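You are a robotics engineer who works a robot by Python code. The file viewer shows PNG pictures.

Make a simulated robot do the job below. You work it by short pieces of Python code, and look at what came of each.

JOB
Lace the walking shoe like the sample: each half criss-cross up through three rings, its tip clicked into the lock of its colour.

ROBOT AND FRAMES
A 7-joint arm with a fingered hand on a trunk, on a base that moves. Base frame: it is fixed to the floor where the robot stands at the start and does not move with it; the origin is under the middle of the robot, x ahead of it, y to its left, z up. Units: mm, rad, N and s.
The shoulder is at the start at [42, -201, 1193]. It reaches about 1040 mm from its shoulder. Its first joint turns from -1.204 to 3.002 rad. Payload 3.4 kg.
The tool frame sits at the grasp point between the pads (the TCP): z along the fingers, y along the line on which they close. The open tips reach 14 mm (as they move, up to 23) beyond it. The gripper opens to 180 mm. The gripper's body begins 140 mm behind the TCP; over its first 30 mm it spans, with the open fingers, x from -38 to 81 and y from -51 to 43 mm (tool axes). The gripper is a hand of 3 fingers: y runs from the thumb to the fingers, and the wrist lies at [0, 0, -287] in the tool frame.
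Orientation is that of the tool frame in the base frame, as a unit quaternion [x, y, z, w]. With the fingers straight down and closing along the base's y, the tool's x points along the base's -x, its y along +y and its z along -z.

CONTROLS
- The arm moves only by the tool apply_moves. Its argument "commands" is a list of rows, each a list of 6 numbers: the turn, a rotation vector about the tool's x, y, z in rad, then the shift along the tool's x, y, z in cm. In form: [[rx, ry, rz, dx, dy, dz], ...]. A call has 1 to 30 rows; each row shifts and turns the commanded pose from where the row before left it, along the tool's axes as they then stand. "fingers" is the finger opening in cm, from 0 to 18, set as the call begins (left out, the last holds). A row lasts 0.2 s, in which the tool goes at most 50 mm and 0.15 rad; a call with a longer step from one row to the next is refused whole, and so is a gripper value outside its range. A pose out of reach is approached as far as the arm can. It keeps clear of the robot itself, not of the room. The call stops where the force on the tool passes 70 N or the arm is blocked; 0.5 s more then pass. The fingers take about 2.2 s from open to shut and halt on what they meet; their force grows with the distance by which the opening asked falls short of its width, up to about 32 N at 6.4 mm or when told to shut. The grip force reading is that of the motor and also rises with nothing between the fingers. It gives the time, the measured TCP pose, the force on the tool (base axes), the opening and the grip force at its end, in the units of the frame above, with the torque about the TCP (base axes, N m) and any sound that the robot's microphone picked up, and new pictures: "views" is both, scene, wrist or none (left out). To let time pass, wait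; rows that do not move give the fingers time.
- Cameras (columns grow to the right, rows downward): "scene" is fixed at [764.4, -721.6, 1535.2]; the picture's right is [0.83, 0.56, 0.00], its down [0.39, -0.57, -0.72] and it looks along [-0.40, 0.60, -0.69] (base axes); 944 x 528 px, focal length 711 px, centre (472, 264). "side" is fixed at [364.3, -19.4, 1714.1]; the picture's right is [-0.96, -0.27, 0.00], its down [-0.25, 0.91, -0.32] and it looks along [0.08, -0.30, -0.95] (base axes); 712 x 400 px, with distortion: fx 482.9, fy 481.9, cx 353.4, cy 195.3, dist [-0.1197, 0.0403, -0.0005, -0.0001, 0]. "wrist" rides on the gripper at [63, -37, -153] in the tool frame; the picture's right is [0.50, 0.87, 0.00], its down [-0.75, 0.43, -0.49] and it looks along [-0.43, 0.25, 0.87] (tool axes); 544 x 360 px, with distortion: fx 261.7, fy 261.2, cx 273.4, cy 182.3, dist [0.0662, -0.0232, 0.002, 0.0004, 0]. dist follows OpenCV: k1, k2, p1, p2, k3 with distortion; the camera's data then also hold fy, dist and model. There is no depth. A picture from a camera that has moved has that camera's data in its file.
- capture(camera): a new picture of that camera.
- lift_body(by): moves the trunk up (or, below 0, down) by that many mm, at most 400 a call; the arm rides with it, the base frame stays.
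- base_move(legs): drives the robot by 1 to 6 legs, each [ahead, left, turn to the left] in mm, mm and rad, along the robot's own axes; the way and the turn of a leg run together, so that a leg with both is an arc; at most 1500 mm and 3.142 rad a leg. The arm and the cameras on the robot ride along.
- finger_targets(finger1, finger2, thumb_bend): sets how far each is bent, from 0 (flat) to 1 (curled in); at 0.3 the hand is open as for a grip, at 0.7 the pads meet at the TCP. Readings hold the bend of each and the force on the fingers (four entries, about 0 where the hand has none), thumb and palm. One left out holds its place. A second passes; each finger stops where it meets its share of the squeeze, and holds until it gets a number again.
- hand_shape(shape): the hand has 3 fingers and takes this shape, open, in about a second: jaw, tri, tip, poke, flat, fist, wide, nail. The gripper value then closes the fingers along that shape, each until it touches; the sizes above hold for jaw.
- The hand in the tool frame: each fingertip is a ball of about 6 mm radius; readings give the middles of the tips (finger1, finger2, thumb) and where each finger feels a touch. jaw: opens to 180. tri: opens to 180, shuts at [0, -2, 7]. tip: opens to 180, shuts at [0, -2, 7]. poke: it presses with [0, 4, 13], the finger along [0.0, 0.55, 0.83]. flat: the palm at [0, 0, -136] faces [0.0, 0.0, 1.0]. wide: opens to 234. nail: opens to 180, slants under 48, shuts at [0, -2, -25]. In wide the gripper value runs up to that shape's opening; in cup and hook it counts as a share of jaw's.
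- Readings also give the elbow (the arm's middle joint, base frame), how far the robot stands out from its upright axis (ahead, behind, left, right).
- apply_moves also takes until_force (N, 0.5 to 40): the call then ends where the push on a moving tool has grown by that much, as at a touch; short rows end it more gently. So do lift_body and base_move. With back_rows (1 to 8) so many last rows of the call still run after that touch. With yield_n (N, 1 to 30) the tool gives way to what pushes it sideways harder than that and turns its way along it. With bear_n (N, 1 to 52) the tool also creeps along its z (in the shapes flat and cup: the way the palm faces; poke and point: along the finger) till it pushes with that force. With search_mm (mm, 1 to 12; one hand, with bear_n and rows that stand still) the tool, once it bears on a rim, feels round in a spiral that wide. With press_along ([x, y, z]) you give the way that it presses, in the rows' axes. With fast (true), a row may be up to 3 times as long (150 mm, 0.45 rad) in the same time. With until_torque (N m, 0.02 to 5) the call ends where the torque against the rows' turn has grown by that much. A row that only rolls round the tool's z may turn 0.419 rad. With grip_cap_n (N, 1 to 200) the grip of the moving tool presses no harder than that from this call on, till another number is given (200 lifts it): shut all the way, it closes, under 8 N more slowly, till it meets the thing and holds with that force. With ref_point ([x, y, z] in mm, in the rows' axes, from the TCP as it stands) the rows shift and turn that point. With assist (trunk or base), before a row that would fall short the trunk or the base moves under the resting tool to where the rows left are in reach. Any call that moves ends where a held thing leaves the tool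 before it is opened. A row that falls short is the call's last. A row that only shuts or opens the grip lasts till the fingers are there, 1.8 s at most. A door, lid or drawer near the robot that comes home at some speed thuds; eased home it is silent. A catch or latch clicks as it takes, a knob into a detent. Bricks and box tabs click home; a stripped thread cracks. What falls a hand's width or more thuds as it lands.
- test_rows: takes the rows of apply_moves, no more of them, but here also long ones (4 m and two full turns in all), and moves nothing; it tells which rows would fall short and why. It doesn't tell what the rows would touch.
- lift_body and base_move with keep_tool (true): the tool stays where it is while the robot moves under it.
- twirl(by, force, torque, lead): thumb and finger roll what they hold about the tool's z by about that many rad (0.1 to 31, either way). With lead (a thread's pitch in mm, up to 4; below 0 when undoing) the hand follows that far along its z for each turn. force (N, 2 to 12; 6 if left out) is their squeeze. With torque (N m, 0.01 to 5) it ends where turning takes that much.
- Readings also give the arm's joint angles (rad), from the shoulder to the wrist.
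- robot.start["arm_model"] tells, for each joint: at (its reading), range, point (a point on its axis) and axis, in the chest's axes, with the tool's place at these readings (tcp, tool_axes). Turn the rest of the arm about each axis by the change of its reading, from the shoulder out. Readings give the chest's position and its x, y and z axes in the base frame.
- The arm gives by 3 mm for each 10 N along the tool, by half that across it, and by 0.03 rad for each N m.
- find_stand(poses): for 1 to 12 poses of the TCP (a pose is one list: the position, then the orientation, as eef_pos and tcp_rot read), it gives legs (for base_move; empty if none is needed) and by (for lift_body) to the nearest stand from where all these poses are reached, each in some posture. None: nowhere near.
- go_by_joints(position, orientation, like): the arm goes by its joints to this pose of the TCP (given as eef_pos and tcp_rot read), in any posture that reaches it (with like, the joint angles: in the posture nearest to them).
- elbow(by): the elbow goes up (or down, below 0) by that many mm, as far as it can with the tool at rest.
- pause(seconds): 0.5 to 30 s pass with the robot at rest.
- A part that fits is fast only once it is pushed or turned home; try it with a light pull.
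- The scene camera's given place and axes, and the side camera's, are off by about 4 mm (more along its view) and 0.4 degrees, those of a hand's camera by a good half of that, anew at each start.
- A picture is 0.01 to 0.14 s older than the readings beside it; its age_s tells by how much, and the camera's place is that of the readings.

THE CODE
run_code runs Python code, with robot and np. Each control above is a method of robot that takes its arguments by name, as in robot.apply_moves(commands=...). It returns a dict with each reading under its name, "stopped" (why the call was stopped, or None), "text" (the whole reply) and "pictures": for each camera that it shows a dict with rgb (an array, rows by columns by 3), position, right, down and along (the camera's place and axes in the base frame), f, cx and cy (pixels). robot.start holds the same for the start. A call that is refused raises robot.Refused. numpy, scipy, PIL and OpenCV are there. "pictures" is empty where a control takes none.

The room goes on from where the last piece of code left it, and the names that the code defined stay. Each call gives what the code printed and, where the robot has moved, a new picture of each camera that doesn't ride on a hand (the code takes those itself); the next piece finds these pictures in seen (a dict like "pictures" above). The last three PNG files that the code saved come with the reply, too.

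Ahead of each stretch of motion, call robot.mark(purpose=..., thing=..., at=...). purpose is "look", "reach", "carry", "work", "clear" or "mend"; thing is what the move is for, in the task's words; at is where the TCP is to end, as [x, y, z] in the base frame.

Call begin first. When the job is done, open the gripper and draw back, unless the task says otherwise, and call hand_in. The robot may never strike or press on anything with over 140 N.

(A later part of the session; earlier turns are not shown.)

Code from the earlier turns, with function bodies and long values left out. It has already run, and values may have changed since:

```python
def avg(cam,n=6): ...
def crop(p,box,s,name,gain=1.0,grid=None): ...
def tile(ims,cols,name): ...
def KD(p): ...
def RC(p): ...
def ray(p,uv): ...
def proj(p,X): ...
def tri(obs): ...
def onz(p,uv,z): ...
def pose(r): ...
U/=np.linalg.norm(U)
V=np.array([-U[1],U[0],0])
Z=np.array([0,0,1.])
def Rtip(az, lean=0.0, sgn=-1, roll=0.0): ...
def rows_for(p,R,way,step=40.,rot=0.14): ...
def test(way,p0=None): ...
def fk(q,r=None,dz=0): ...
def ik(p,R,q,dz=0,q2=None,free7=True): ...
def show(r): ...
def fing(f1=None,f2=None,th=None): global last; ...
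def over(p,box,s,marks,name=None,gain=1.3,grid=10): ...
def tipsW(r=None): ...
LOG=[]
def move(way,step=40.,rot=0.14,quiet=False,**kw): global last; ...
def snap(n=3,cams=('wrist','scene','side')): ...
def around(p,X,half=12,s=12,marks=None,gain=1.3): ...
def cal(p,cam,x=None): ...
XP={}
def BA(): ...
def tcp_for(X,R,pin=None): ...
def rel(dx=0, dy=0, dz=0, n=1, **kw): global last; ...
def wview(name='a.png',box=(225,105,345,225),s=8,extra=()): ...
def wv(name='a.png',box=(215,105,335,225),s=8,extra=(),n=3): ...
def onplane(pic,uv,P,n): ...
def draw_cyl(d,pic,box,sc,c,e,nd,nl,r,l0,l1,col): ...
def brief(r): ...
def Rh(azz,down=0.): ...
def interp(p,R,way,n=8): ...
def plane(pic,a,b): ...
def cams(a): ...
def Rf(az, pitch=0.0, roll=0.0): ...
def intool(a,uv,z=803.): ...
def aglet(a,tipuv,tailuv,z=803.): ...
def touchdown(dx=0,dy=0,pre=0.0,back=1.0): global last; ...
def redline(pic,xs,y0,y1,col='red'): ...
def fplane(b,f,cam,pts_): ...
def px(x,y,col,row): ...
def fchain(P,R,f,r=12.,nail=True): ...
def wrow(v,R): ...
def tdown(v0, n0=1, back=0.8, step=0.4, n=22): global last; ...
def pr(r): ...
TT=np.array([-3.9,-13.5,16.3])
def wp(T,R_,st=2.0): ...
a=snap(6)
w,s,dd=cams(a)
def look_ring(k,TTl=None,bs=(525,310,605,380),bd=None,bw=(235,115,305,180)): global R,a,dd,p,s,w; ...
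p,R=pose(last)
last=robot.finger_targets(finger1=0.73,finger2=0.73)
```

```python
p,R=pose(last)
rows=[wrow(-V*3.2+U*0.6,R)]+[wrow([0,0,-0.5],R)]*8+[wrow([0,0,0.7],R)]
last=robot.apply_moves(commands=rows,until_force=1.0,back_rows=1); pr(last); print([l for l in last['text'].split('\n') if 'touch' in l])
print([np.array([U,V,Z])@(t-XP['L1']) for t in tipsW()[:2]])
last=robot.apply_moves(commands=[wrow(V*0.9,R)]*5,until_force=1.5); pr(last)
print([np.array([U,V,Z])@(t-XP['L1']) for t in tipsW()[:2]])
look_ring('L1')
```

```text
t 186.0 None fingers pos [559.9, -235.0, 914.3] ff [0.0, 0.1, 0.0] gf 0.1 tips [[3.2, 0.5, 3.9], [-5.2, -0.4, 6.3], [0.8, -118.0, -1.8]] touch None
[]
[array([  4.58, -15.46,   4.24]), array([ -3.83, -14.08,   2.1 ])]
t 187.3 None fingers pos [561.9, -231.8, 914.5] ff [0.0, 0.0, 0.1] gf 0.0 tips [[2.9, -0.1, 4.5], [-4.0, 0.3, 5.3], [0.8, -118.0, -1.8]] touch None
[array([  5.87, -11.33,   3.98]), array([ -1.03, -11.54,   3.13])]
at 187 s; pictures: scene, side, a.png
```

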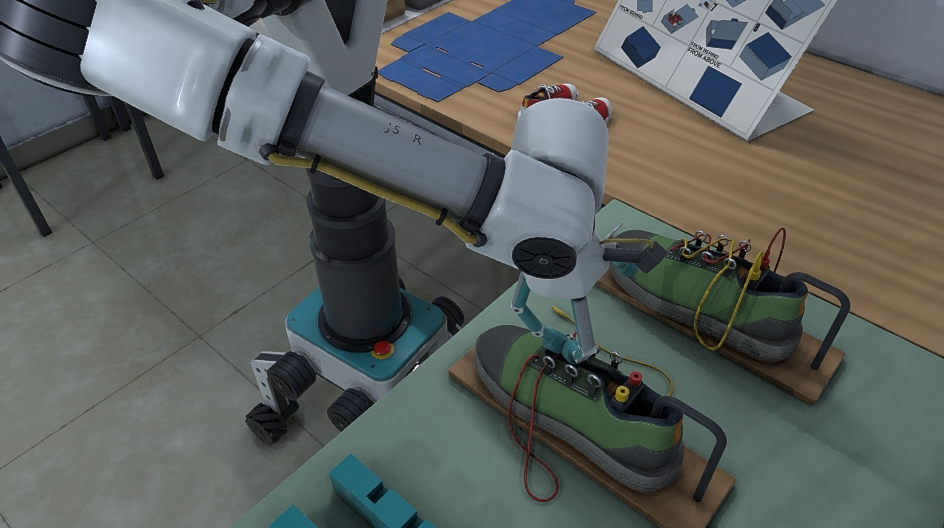

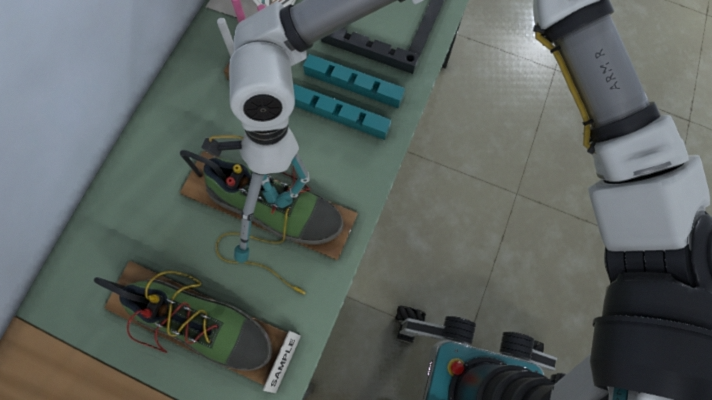

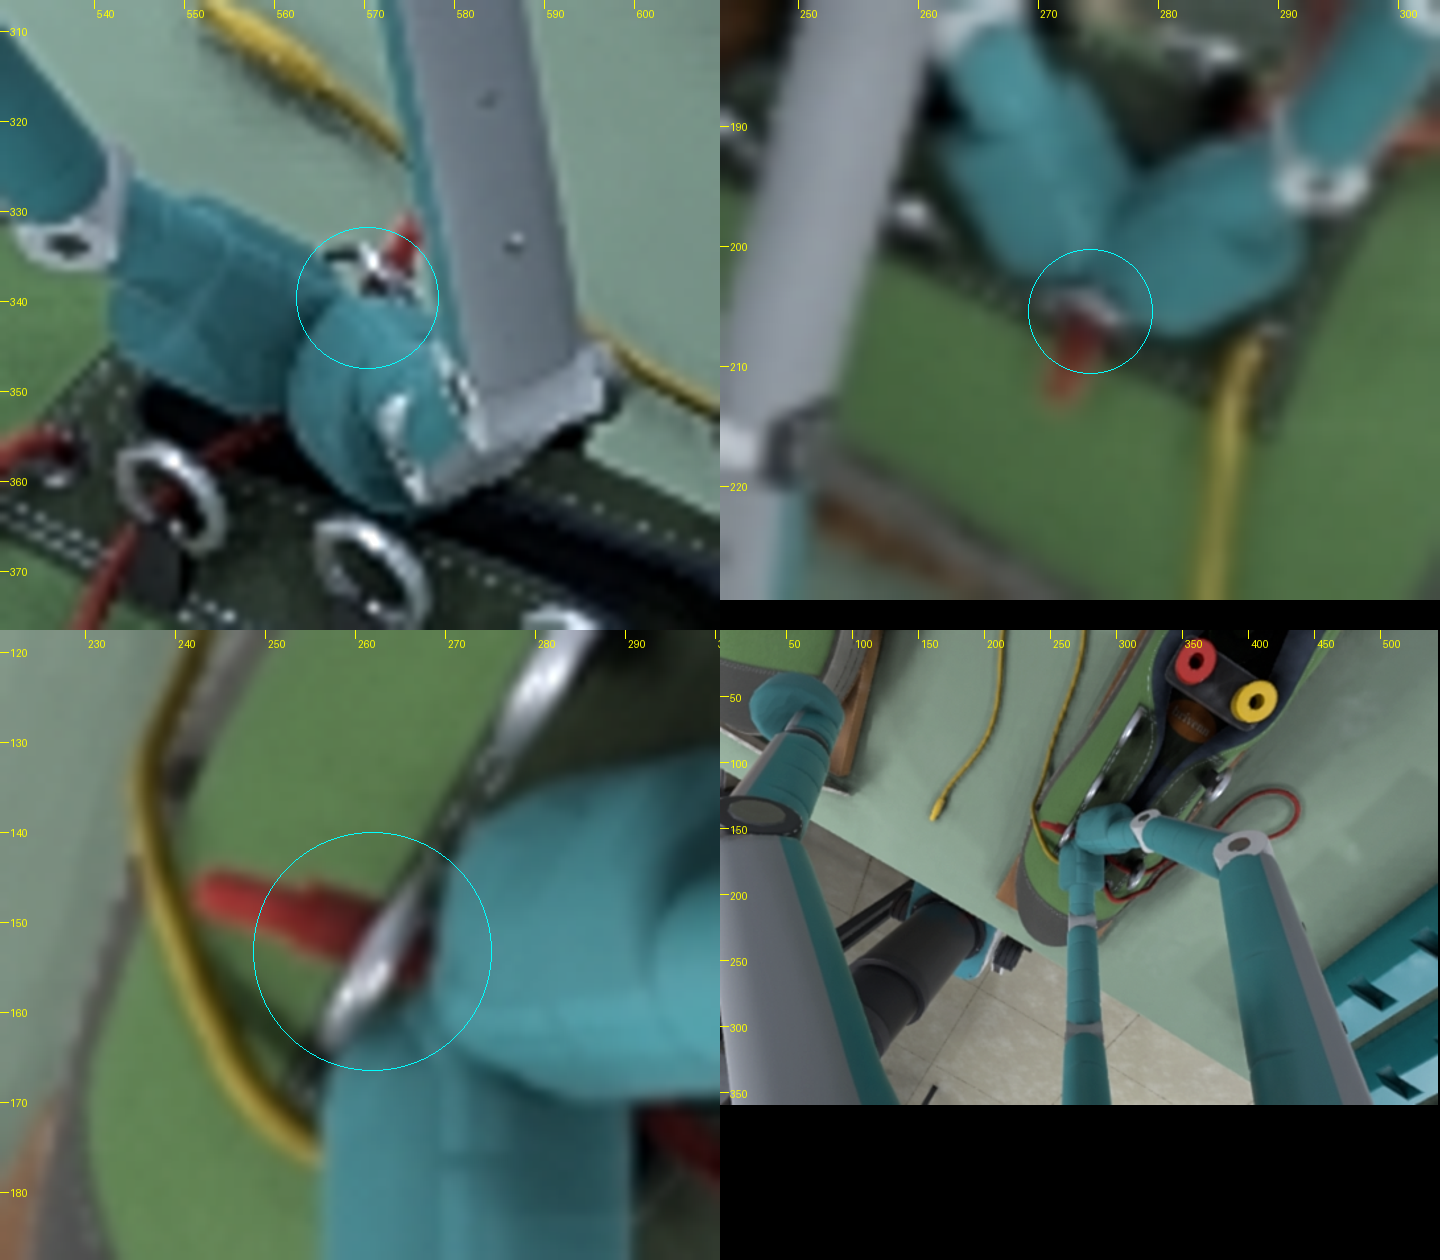

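```python
p,R=pose(last)
robot.mark(purpose='reach',thing='red lace tip outside first left ring',at=[float(x) for x in XP['L1']+V*8+Z*11])
last=robot.apply_moves(commands=[wrow(-V*1.0+Z*3,R),wrow(Z*7,R),wrow(Z*8,R),wrow(Z*6+V*3,R)]); pr(last)
fing(0.68,0.68)
look_ring('L1')
```

```text
t 188.7 None fingers pos [563.4, -228.9, 937.9] ff [0.0, 0.2, 0.0] gf 0.0 tips [[1.9, 0.3, 3.4], [-4.0, 0.3, 5.3], [0.8, -118.0, -1.8]] touch None
t 189.7 stop None pos [563.4, -228.7, 937.9] F [0.2, -0.2, -0.5] T [-0.02, 0.01, -0.01]
 bend [0.68, 0.68, 0.17] ff [0.0, 0.0, 0.0, 0.1, 0.0, 0.0] tips [[8.7, 5.1, 6.5], [-9.5, 5.0, 6.7], [0.8, -118.0, -1.8]] w 109.1 gf 0.1
 q [-0.848, 2.304, 0.637, 1.627, -0.951, 1.054, -1.031] elbow [274.2, -472.6, 1338.0]
  mean force [0.19, -0.08, -0.12]
at 190 s; pictures: scene, side, a.png
```

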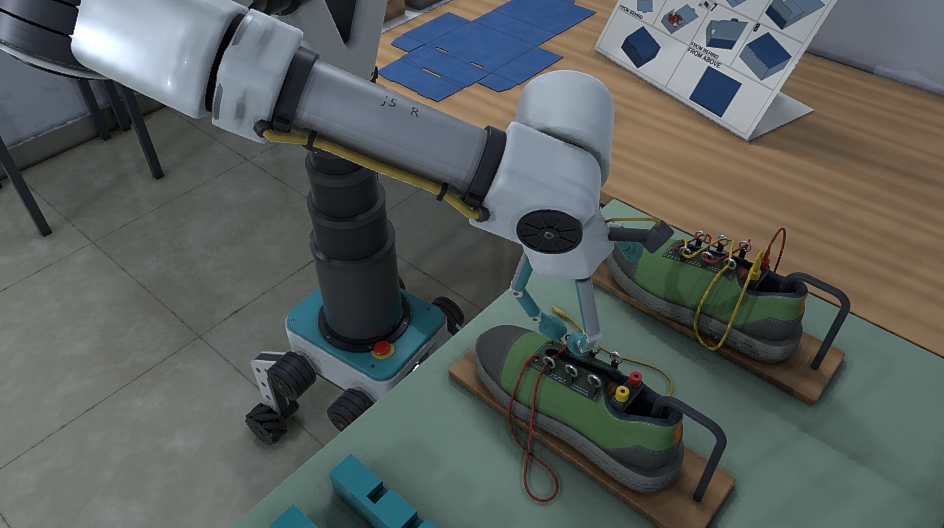

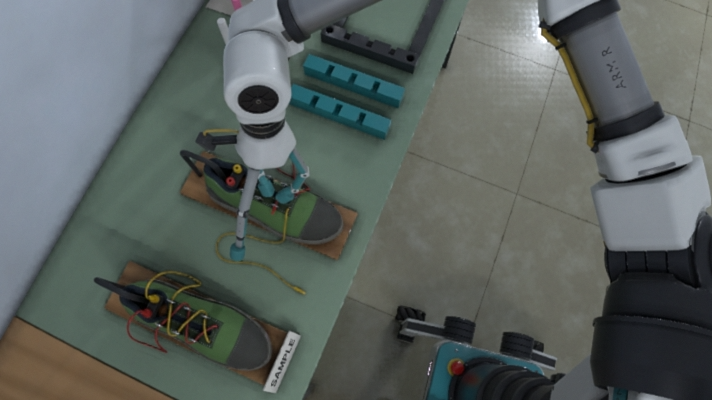

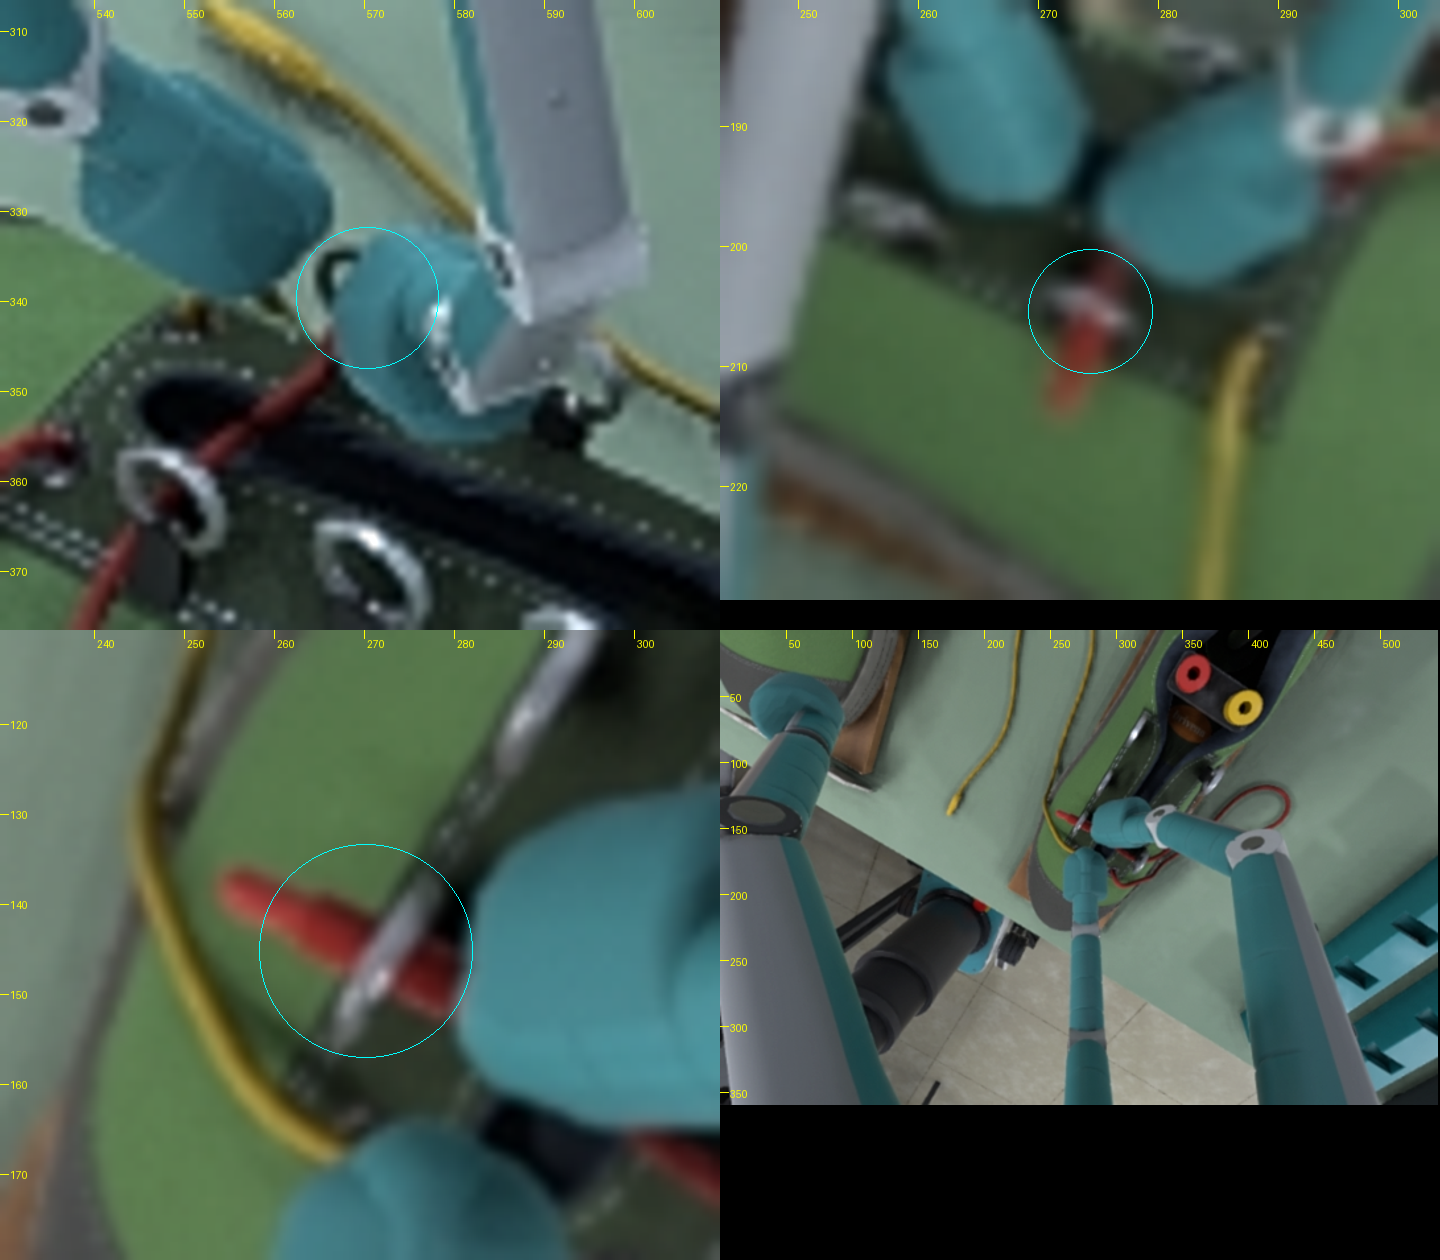

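```python
B=np.array([U,V,Z])
sp=cal(LOG[-2]['scene'],'scene')
X,res=tri([(w,(253.8,138.0)),(dd,(271.6,214.6)),(sp,(575.2,330.5))]); print(B@(X-XP['L1']),res)
X,res=tri([(w,(253.8,138.0)),(dd,(271.6,214.6))]); print(B@(X-XP['L1']),res)
print('ring',B@(onz(w,(271.5,145.3),906.1)-XP['L1']),B@(onz(dd,(274.2,205.3),906.1)-XP['L1']))
for z in (-5,-3,-1,1): print(z,'shoulder',B@(onz(w,(263.5,142),906.1+z)-XP['L1']),'tail',B@(onz(w,(279.5,149),906.1+z)-XP['L1']),'tip',B@(onz(w,(253.8,138),906.1+z)-XP['L1']))
```

```text
[-2.99 15.14 -0.9 ] [array([-2.19, -0.53]), array([ 0.65, -0.69]), array([0.63, 0.74])]
[-2.51 14.99 -2.98] [array([-1.05, -1.59]), array([ 0.62, -0.54])]
ring [ 0.46 -0.89 -0.03] [ 0.43 -0.18 -0.03]
-5 shoulder [-2.43  5.85 -5.03] tail [-0.33 -7.59 -5.03] tip [-3.88 13.9  -5.03]
-3 shoulder [-1.74  5.74 -3.03] tail [ 0.34 -7.56 -3.03] tip [-3.17 13.71 -3.03]
-1 shoulder [-1.04  5.63 -1.03] tail [ 1.01 -7.54 -1.03] tip [-2.46 13.51 -1.03]
1 shoulder [-0.35  5.52  0.97] tail [ 1.69 -7.51  0.97] tip [-1.75 13.32  0.97]
at 190 s; pictures: none, as the robot has not moved
```

```python
L1=np.array(XP['L1'])
Ro=Rtip(83,-10)
BO=np.array([0,4.5,7.])
Bt=L1+U*(-1.3)+V*7.8+Z*1.7
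fing(0.69,0.69)
move([(Bt+Z*22+V*0.5-Ro@BO,Ro,8),(Bt+Z*11+V*0.5-Ro@BO,Ro,6)],rot=0.1)
print([B@(t-L1) for t in tipsW()[:2]])
look_ring('L1')
```

```text
t 190.6 stop None pos [563.4, -228.7, 937.9] F [0.4, -0.1, -0.3] T [-0.01, 0.05, -0.02]
 bend [0.69, 0.69, 0.17] ff [0.0, 0.0, 0.0, 0.0, 0.0, 0.0] tips [[7.7, 4.7, 6.7], [-7.3, 3.5, 6.6], [0.8, -118.0, -1.8]] w 108.3 gf 0.0
 q [-0.848, 2.304, 0.637, 1.627, -0.951, 1.054, -1.031] elbow [274.2, -472.6, 1338.0]
  mean force [-0.21, 0.04, -0.09]
t 192.3 stop None pos [560.2, -205.5, 926.6] F [-0.1, -0.6, -0.9] T [0.01, 0.0, -0.04]
 bend [0.69, 0.69, 0.17] ff [0.0, 0.1, 0.0, 0.0, 0.1, 0.0] tips [[7.7, 4.7, 6.7], [-7.3, 3.5, 6.6], [0.8, -118.0, -1.8]] w 108.3 gf 0.0
 q [-0.941, 2.562, 0.77, 1.587, -1.197, 1.269, -0.693] elbow [338.1, -393.8, 1351.7]
  joints allow a turn about the tool's z of [3.665, -2.269]
  err [-0.67 -0.33  1.66] [ 0.2  -0.41 -0.22]
[array([ 5.79,  7.75, 14.71]), array([-9.2 ,  8.99, 14.51])]
at 192 s; pictures: scene, side, a.png
```

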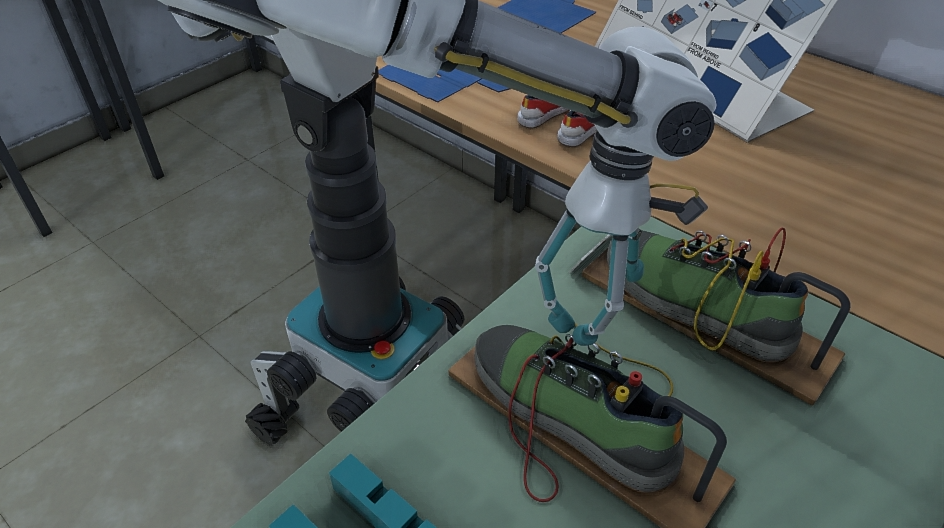

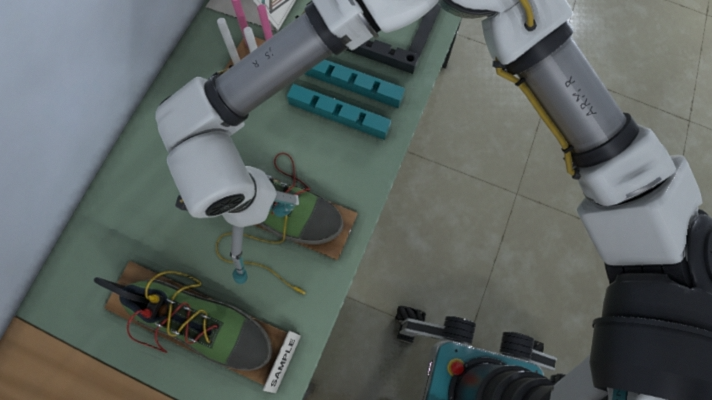

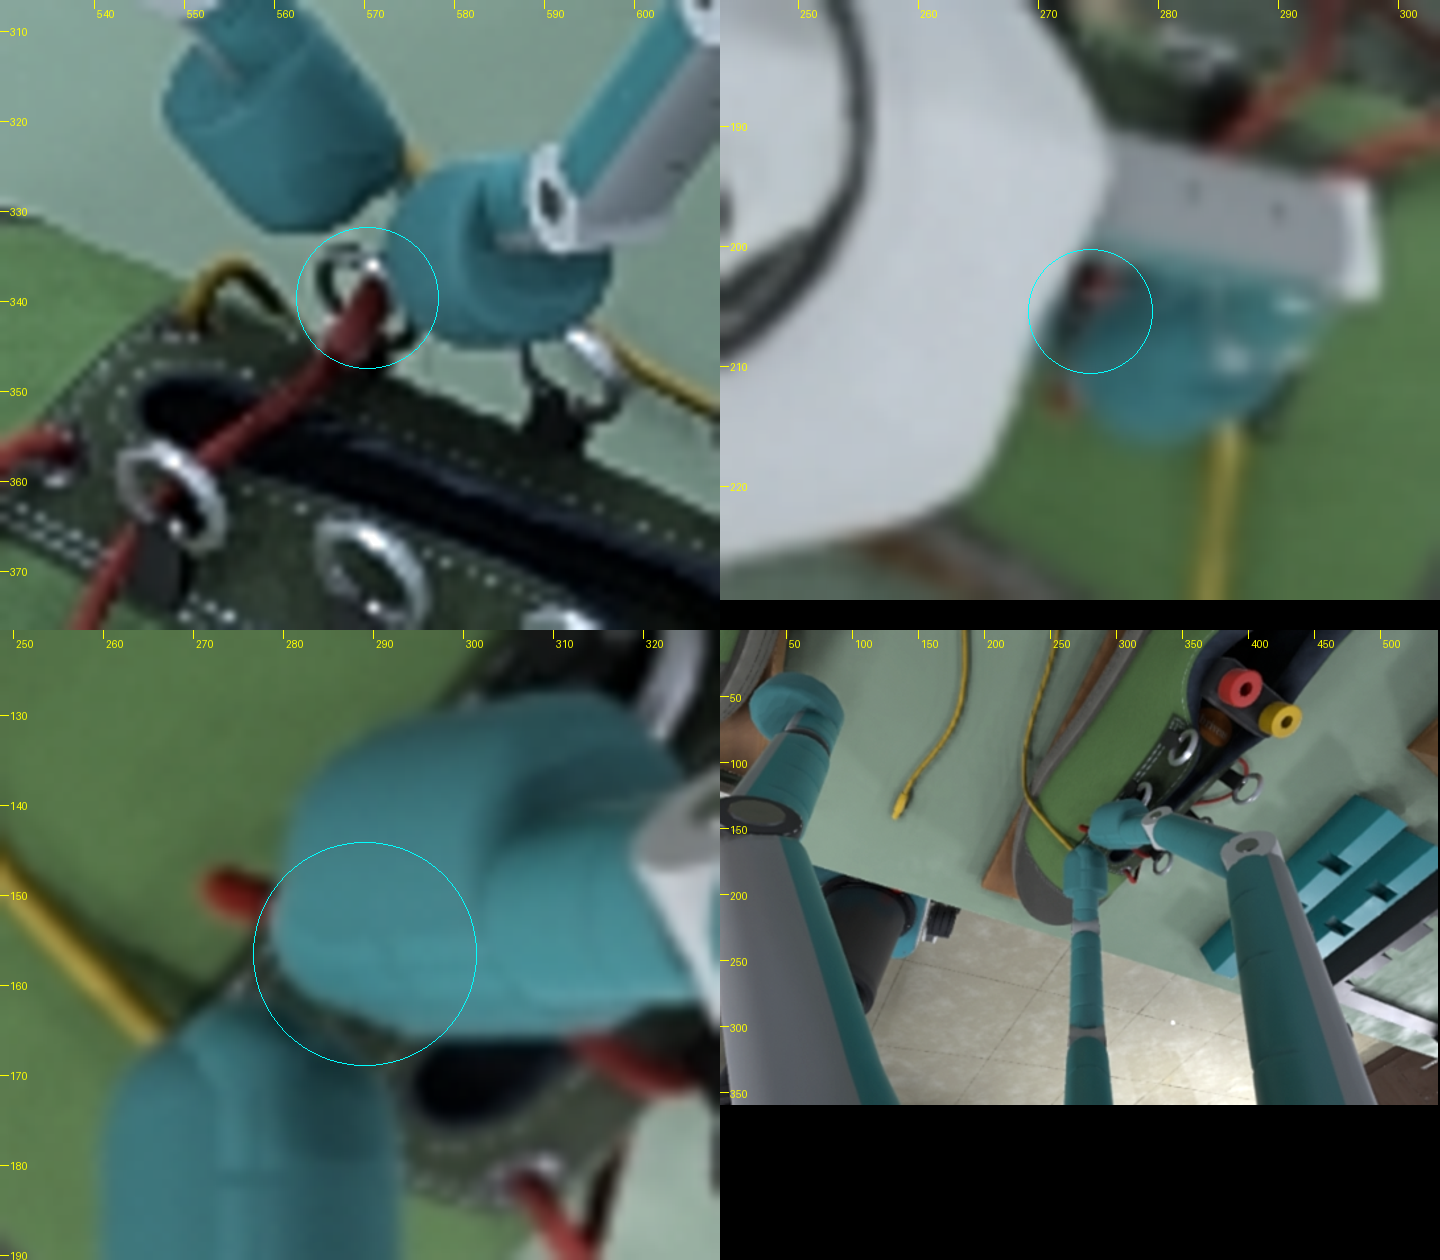

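```python
for z in (-3,-1,1): print(B@(onz(w,(271.3,149.0),906.1+z)-L1))
X,res=tri([(w,(271.3,149.0)),(dd,(271.6,214.6)),(sp,(575.2,330.5)),(cal(LOG[-2]['wrist'],'wrist'),(253.8,138.0))]); print(B@(X-L1),res)
print(B@(p+R@BO-L1))
```

```text
[-1.51 13.62 -3.03]
[-0.77 14.38 -1.03]
[-0.02 15.14  0.97]
[-2.41 14.87 -1.01] [array([-1.73,  1.62]), array([ 0.43, -0.94]), array([0.89, 1.19]), array([-1.5 , -0.99])]
[-1.9   7.92 14.33]
at 192 s; pictures: none, as the robot has not moved
```

```python
p,R=pose(last)
rows=[wrow(U*1.4-Z*2,R)]+[wrow(-Z*1.25,R)]*8
last=robot.apply_moves(commands=rows,until_force=1.0); pr(last)
print([B@(t-L1) for t in tipsW()[:2]])
look_ring('L1')
```

```text
t 195.0 stopped in row 9: the force on the tool changed by as much as was asked; the commanded pose now lies on the row's line, as far along as the tool got fingers pos [561.6, -204.1, 914.2] ff [0.8, 0.1, 0.0] gf 0.6 tips [[7.1, 3.7, 8.0], [-7.3, 3.5, 6.6], [0.8, -118.0, -1.8]] touch [[24.0, 15.6, -4.6], None, None]
[array([ 6.42, 10.09,  0.85]), array([-7.98, 10.57,  2.1 ])]
at 195 s; pictures: scene, side, a.png
```

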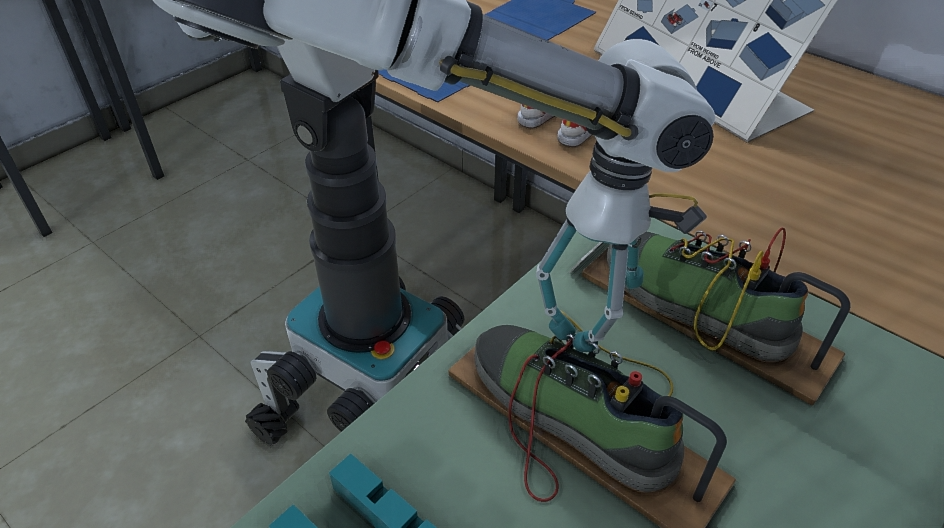

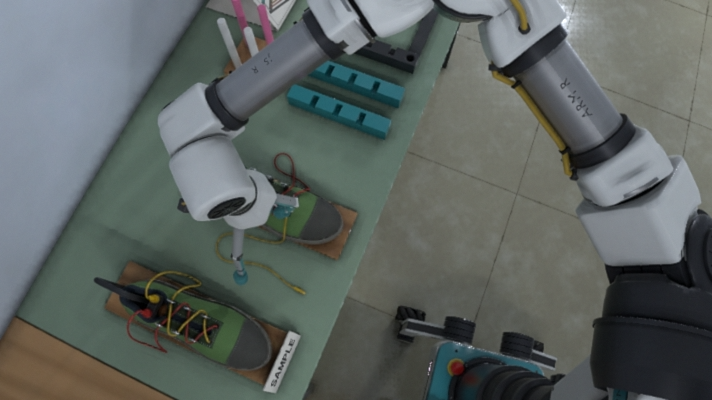

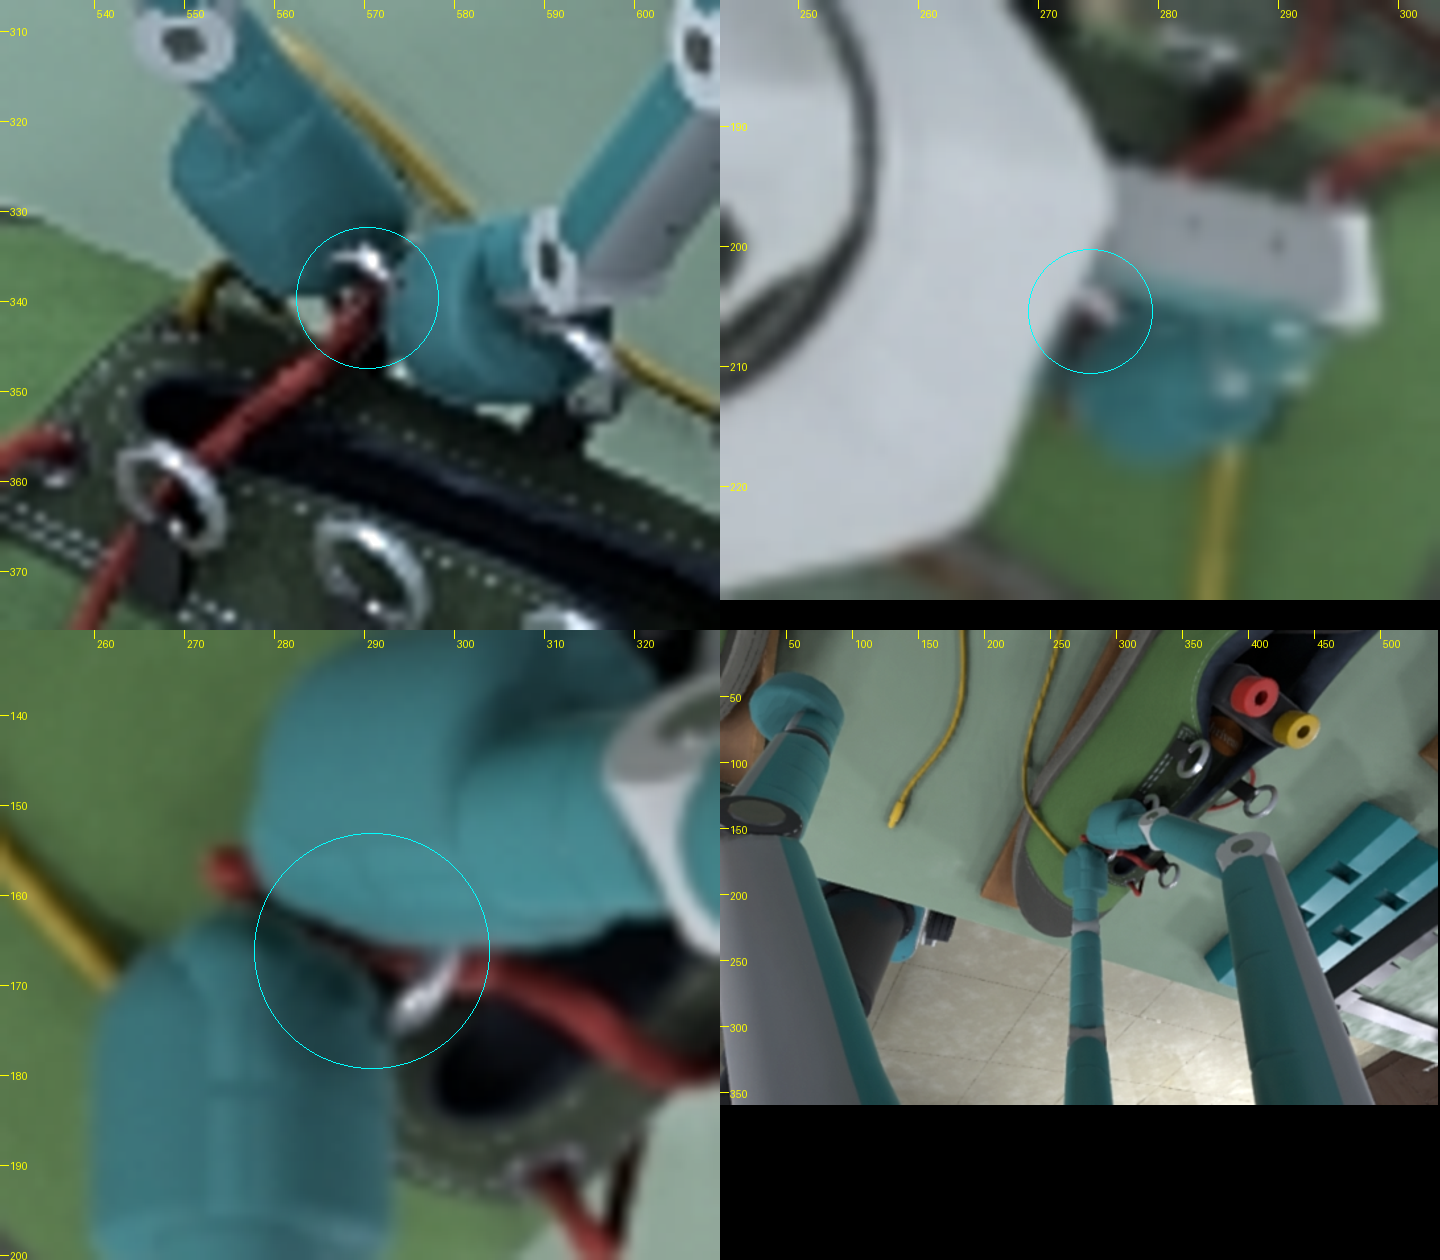

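```python
for z in (-9,-6,-3,-1): print(z,'tip',B@(onz(w,(272.5,156.0),906.1+z)-L1),intool(a,(272.5,156.0),906.1+z))
print('ring top px',proj(w,L1+Z*7.6),proj(w,L1+Z*5.4-U*5.4),proj(w,L1-U*7.6))
Tt=p+R@np.array([24,15.6,-4.6]); print('touch',B@(Tt-np.array(XP['L2'])))
ims=[crop(LOG[i]['scene'],(550,325,590,360),14,None,1.5,5) for i in (-2,-1)]+[crop(LOG[-1]['wrist'],(262,145,322,190),10,None,2.0,5)]
tile(ims,2,'a.png')
```

```text
-9 tip [-2.25 11.92 -9.03] [-1.64  0.28 17.38]
-6 tip [-1.05 13.12 -6.03] [-0.43 -0.4  14.23]
-3 tip [ 0.14 14.32 -3.03] [ 0.78 -1.09 11.08]
-1 tip [ 0.94 15.11 -1.03] [ 1.59 -1.54  8.98]
ring top px [293.17 171.89] [288.31 176.35] [285.17 174.64]
touch [-5.98  0.14  5.94]
at 195 s; pictures: a.png
```

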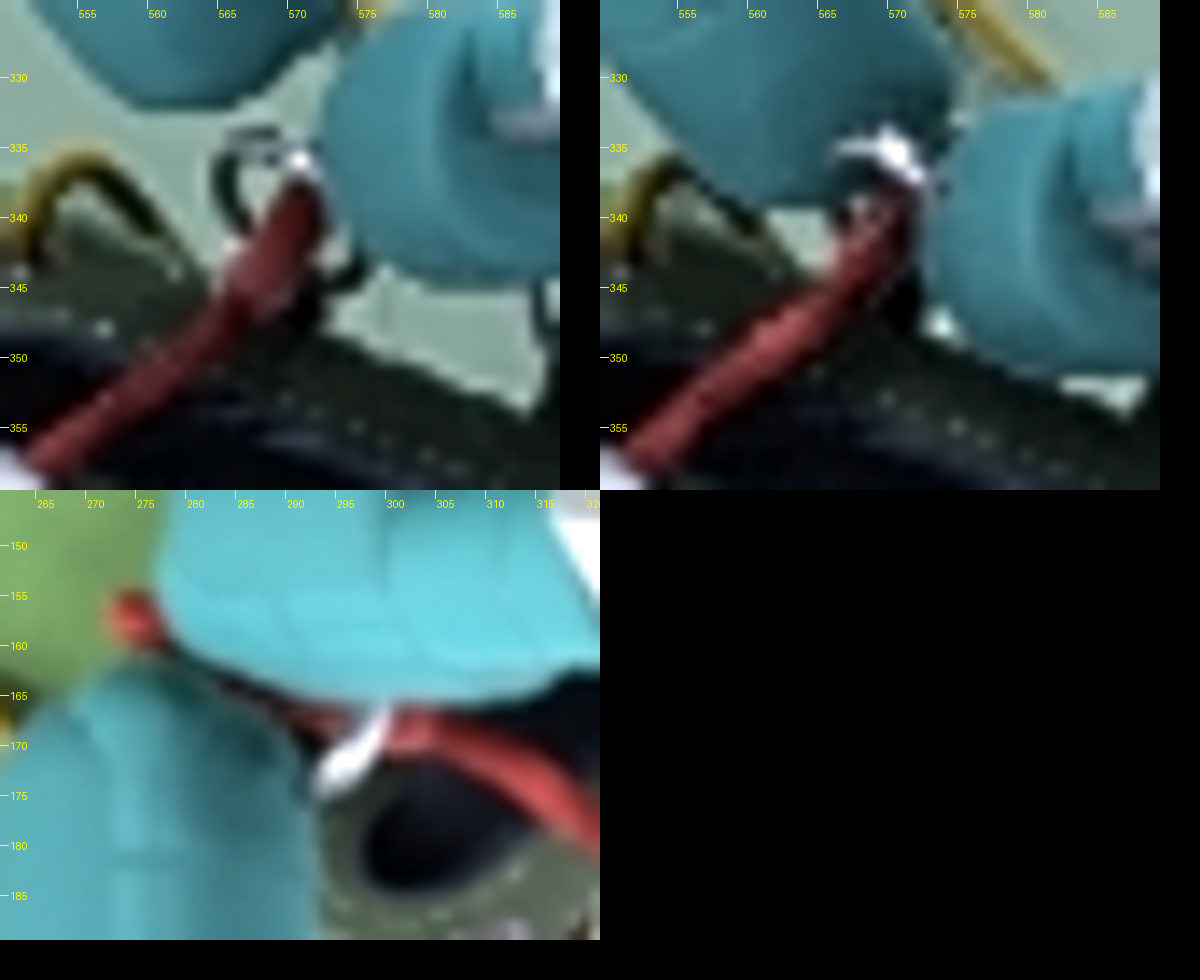

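```python
p,R=pose(last); Bm=p+R@BO
Ro=Rtip(88,-20)
move([(Bm-V*0.5-Ro@BO,Ro,1.5),(Bm-V*3.0-Z*0.3+U*0.3-Ro@BO,Ro,0.8)],rot=0.05,until_force=1.5); pr(last)
print([B@(t-L1) for t in tipsW()[:2]])
look_ring('L1')
```

```text
t 197.6 stop stopped in row 9: the force on the tool changed by as much as was asked; the commanded pose now lies on the row's line, as far along as the tool got pos [561.5, -206.9, 913.5] F [-0.4, 3.5, -0.1] T [0.04, -0.01, -0.03]
 bend [0.69, 0.69, 0.17] ff [0.9, 2.3, 0.1, 0.0, 0.0, 0.0] tips [[7.5, 5.3, 7.1], [-8.1, 4.1, 7.0], [0.8, -118.0, -1.8]] w 108.6 gf 1.4
 q [-1.159, 2.559, 1.068, 1.553, -1.471, 1.536, -0.637] elbow [362.6, -388.2, 1296.3]
  touch [[7.0, 10.9, 7.9], [-7.0, 9.8, 9.2], None]
  joints allow a turn about the tool's z of [3.665, -2.269]
  stopped in row 9 the force on the tool changed by as much as was asked; the commanded pose now lies on the row's line, as far along as the tool got
  err [ 0.4  -0.84  0.71] [ 1.58 -0.17 -0.77]
t 197.6 stopped in row 9: the force on the tool changed by as much as was asked; the commanded pose now lies on the row's line, as far along as the tool got fingers pos [561.5, -206.9, 913.5] ff [0.9, 2.3, 0.1] gf 1.4 tips [[7.5, 5.3, 7.1], [-8.1, 4.1, 7.0], [0.8, -118.0, -1.8]] touch [[7.0, 10.9, 7.9], [-7.0, 9.8, 9.2], None]
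[array([7.56, 5.62, 2.32]), array([-8.08,  5.62,  2.01])]
at 199 s; pictures: scene, side, a.png
```

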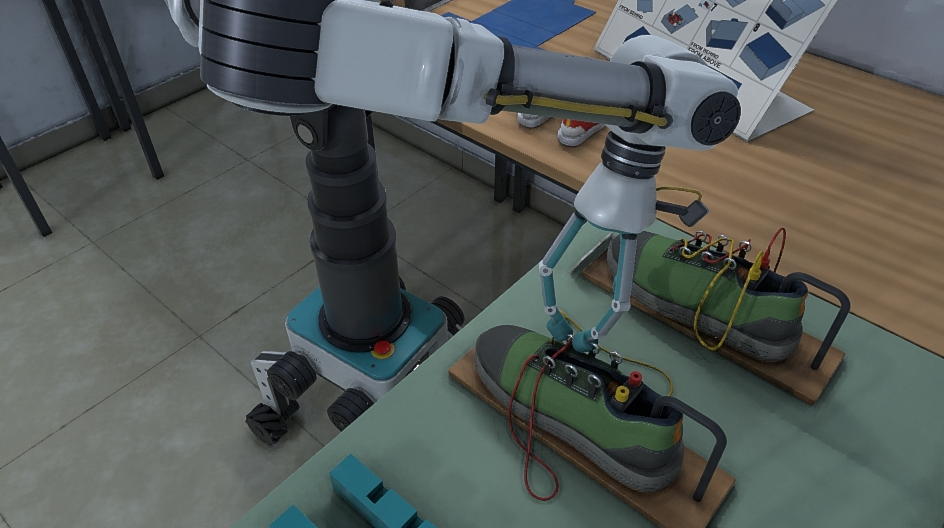

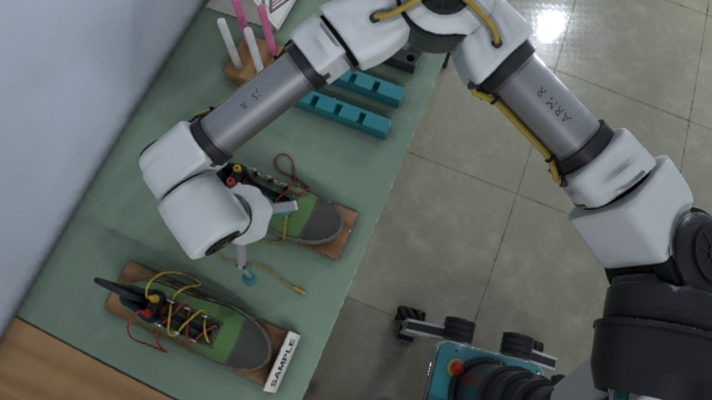

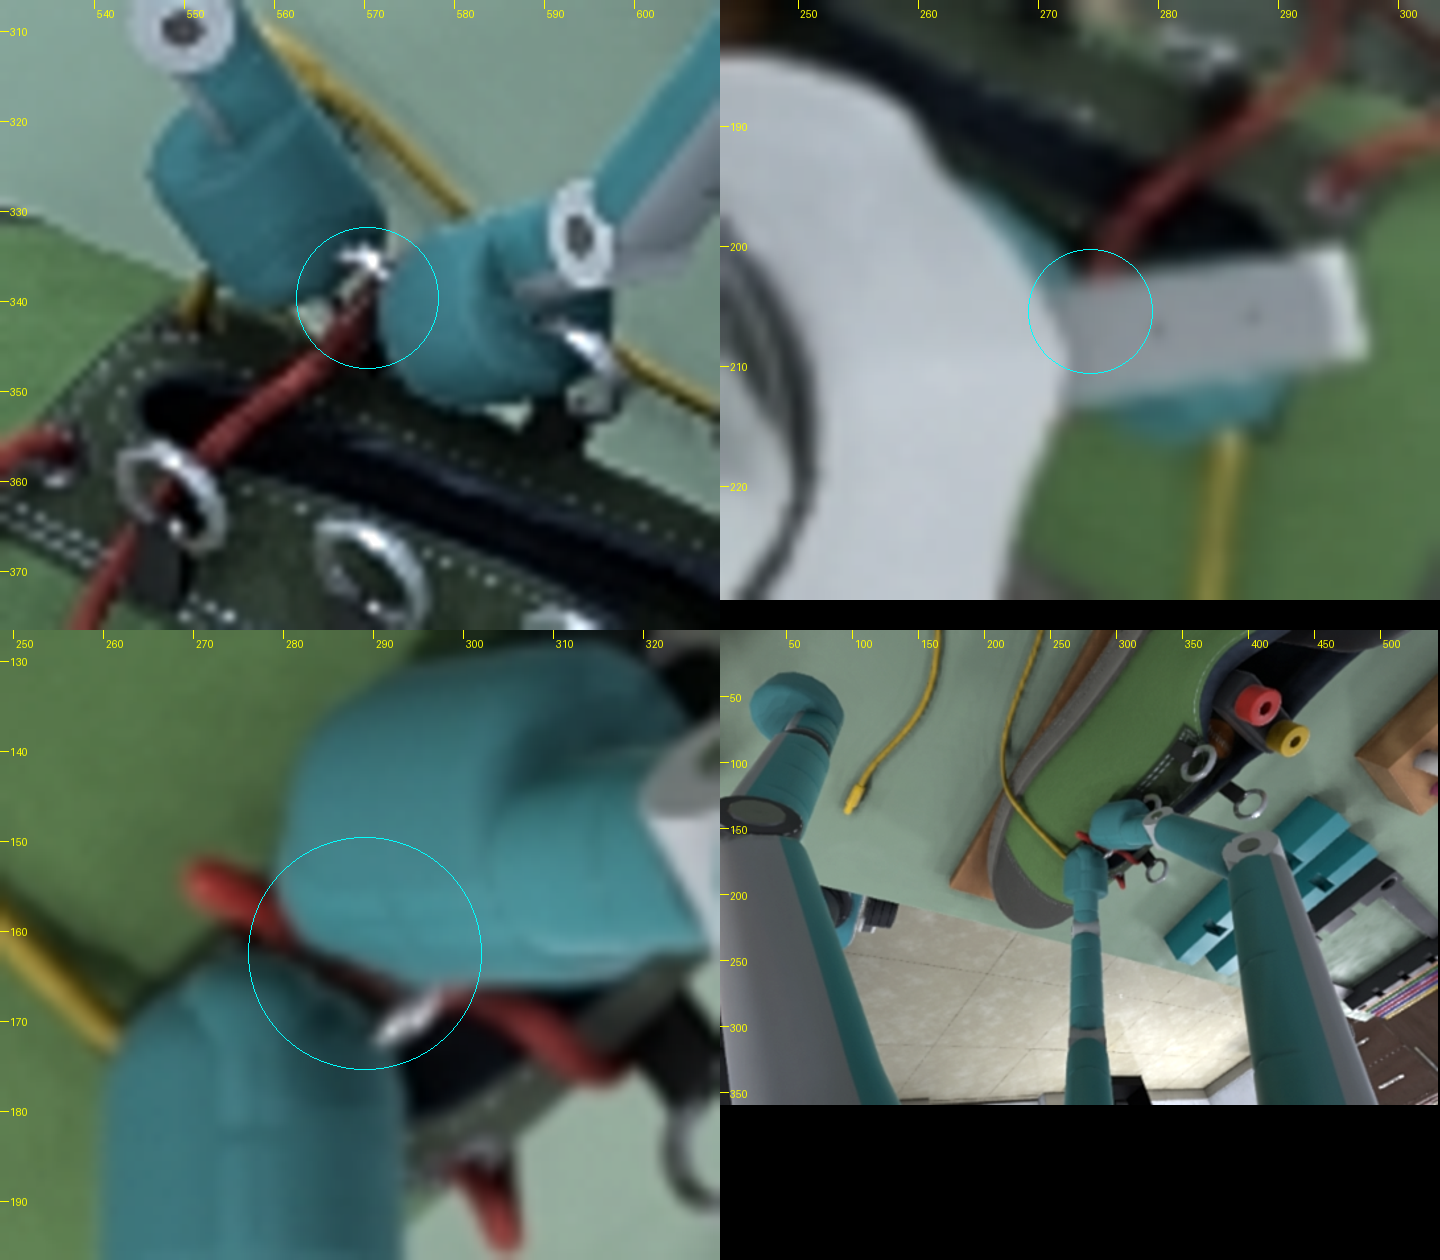

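```python
last=robot.finger_targets(finger1=0.703,finger2=0.703); pr(last); print(last['force'])
p,R=pose(last)
if max(last['finger forces'][:2])<0.8:
    last=robot.apply_moves(commands=[wrow(-V*0.4,R)]*3,until_force=0.8); pr(last)
look_ring('L1')
```

```text
t 200.0 None fingers pos [561.4, -207.1, 913.4] ff [1.5, 2.3, 0.0] gf 1.7 tips [[5.0, 4.4, 7.2], [-6.4, 4.1, 7.0], [0.8, -118.0, -1.8]] touch [[3.3, 6.4, 11.5], [-5.0, 8.4, 9.0], None]
[0.9, 1.9, -0.4]
at 201 s; pictures: scene, side, a.png
```

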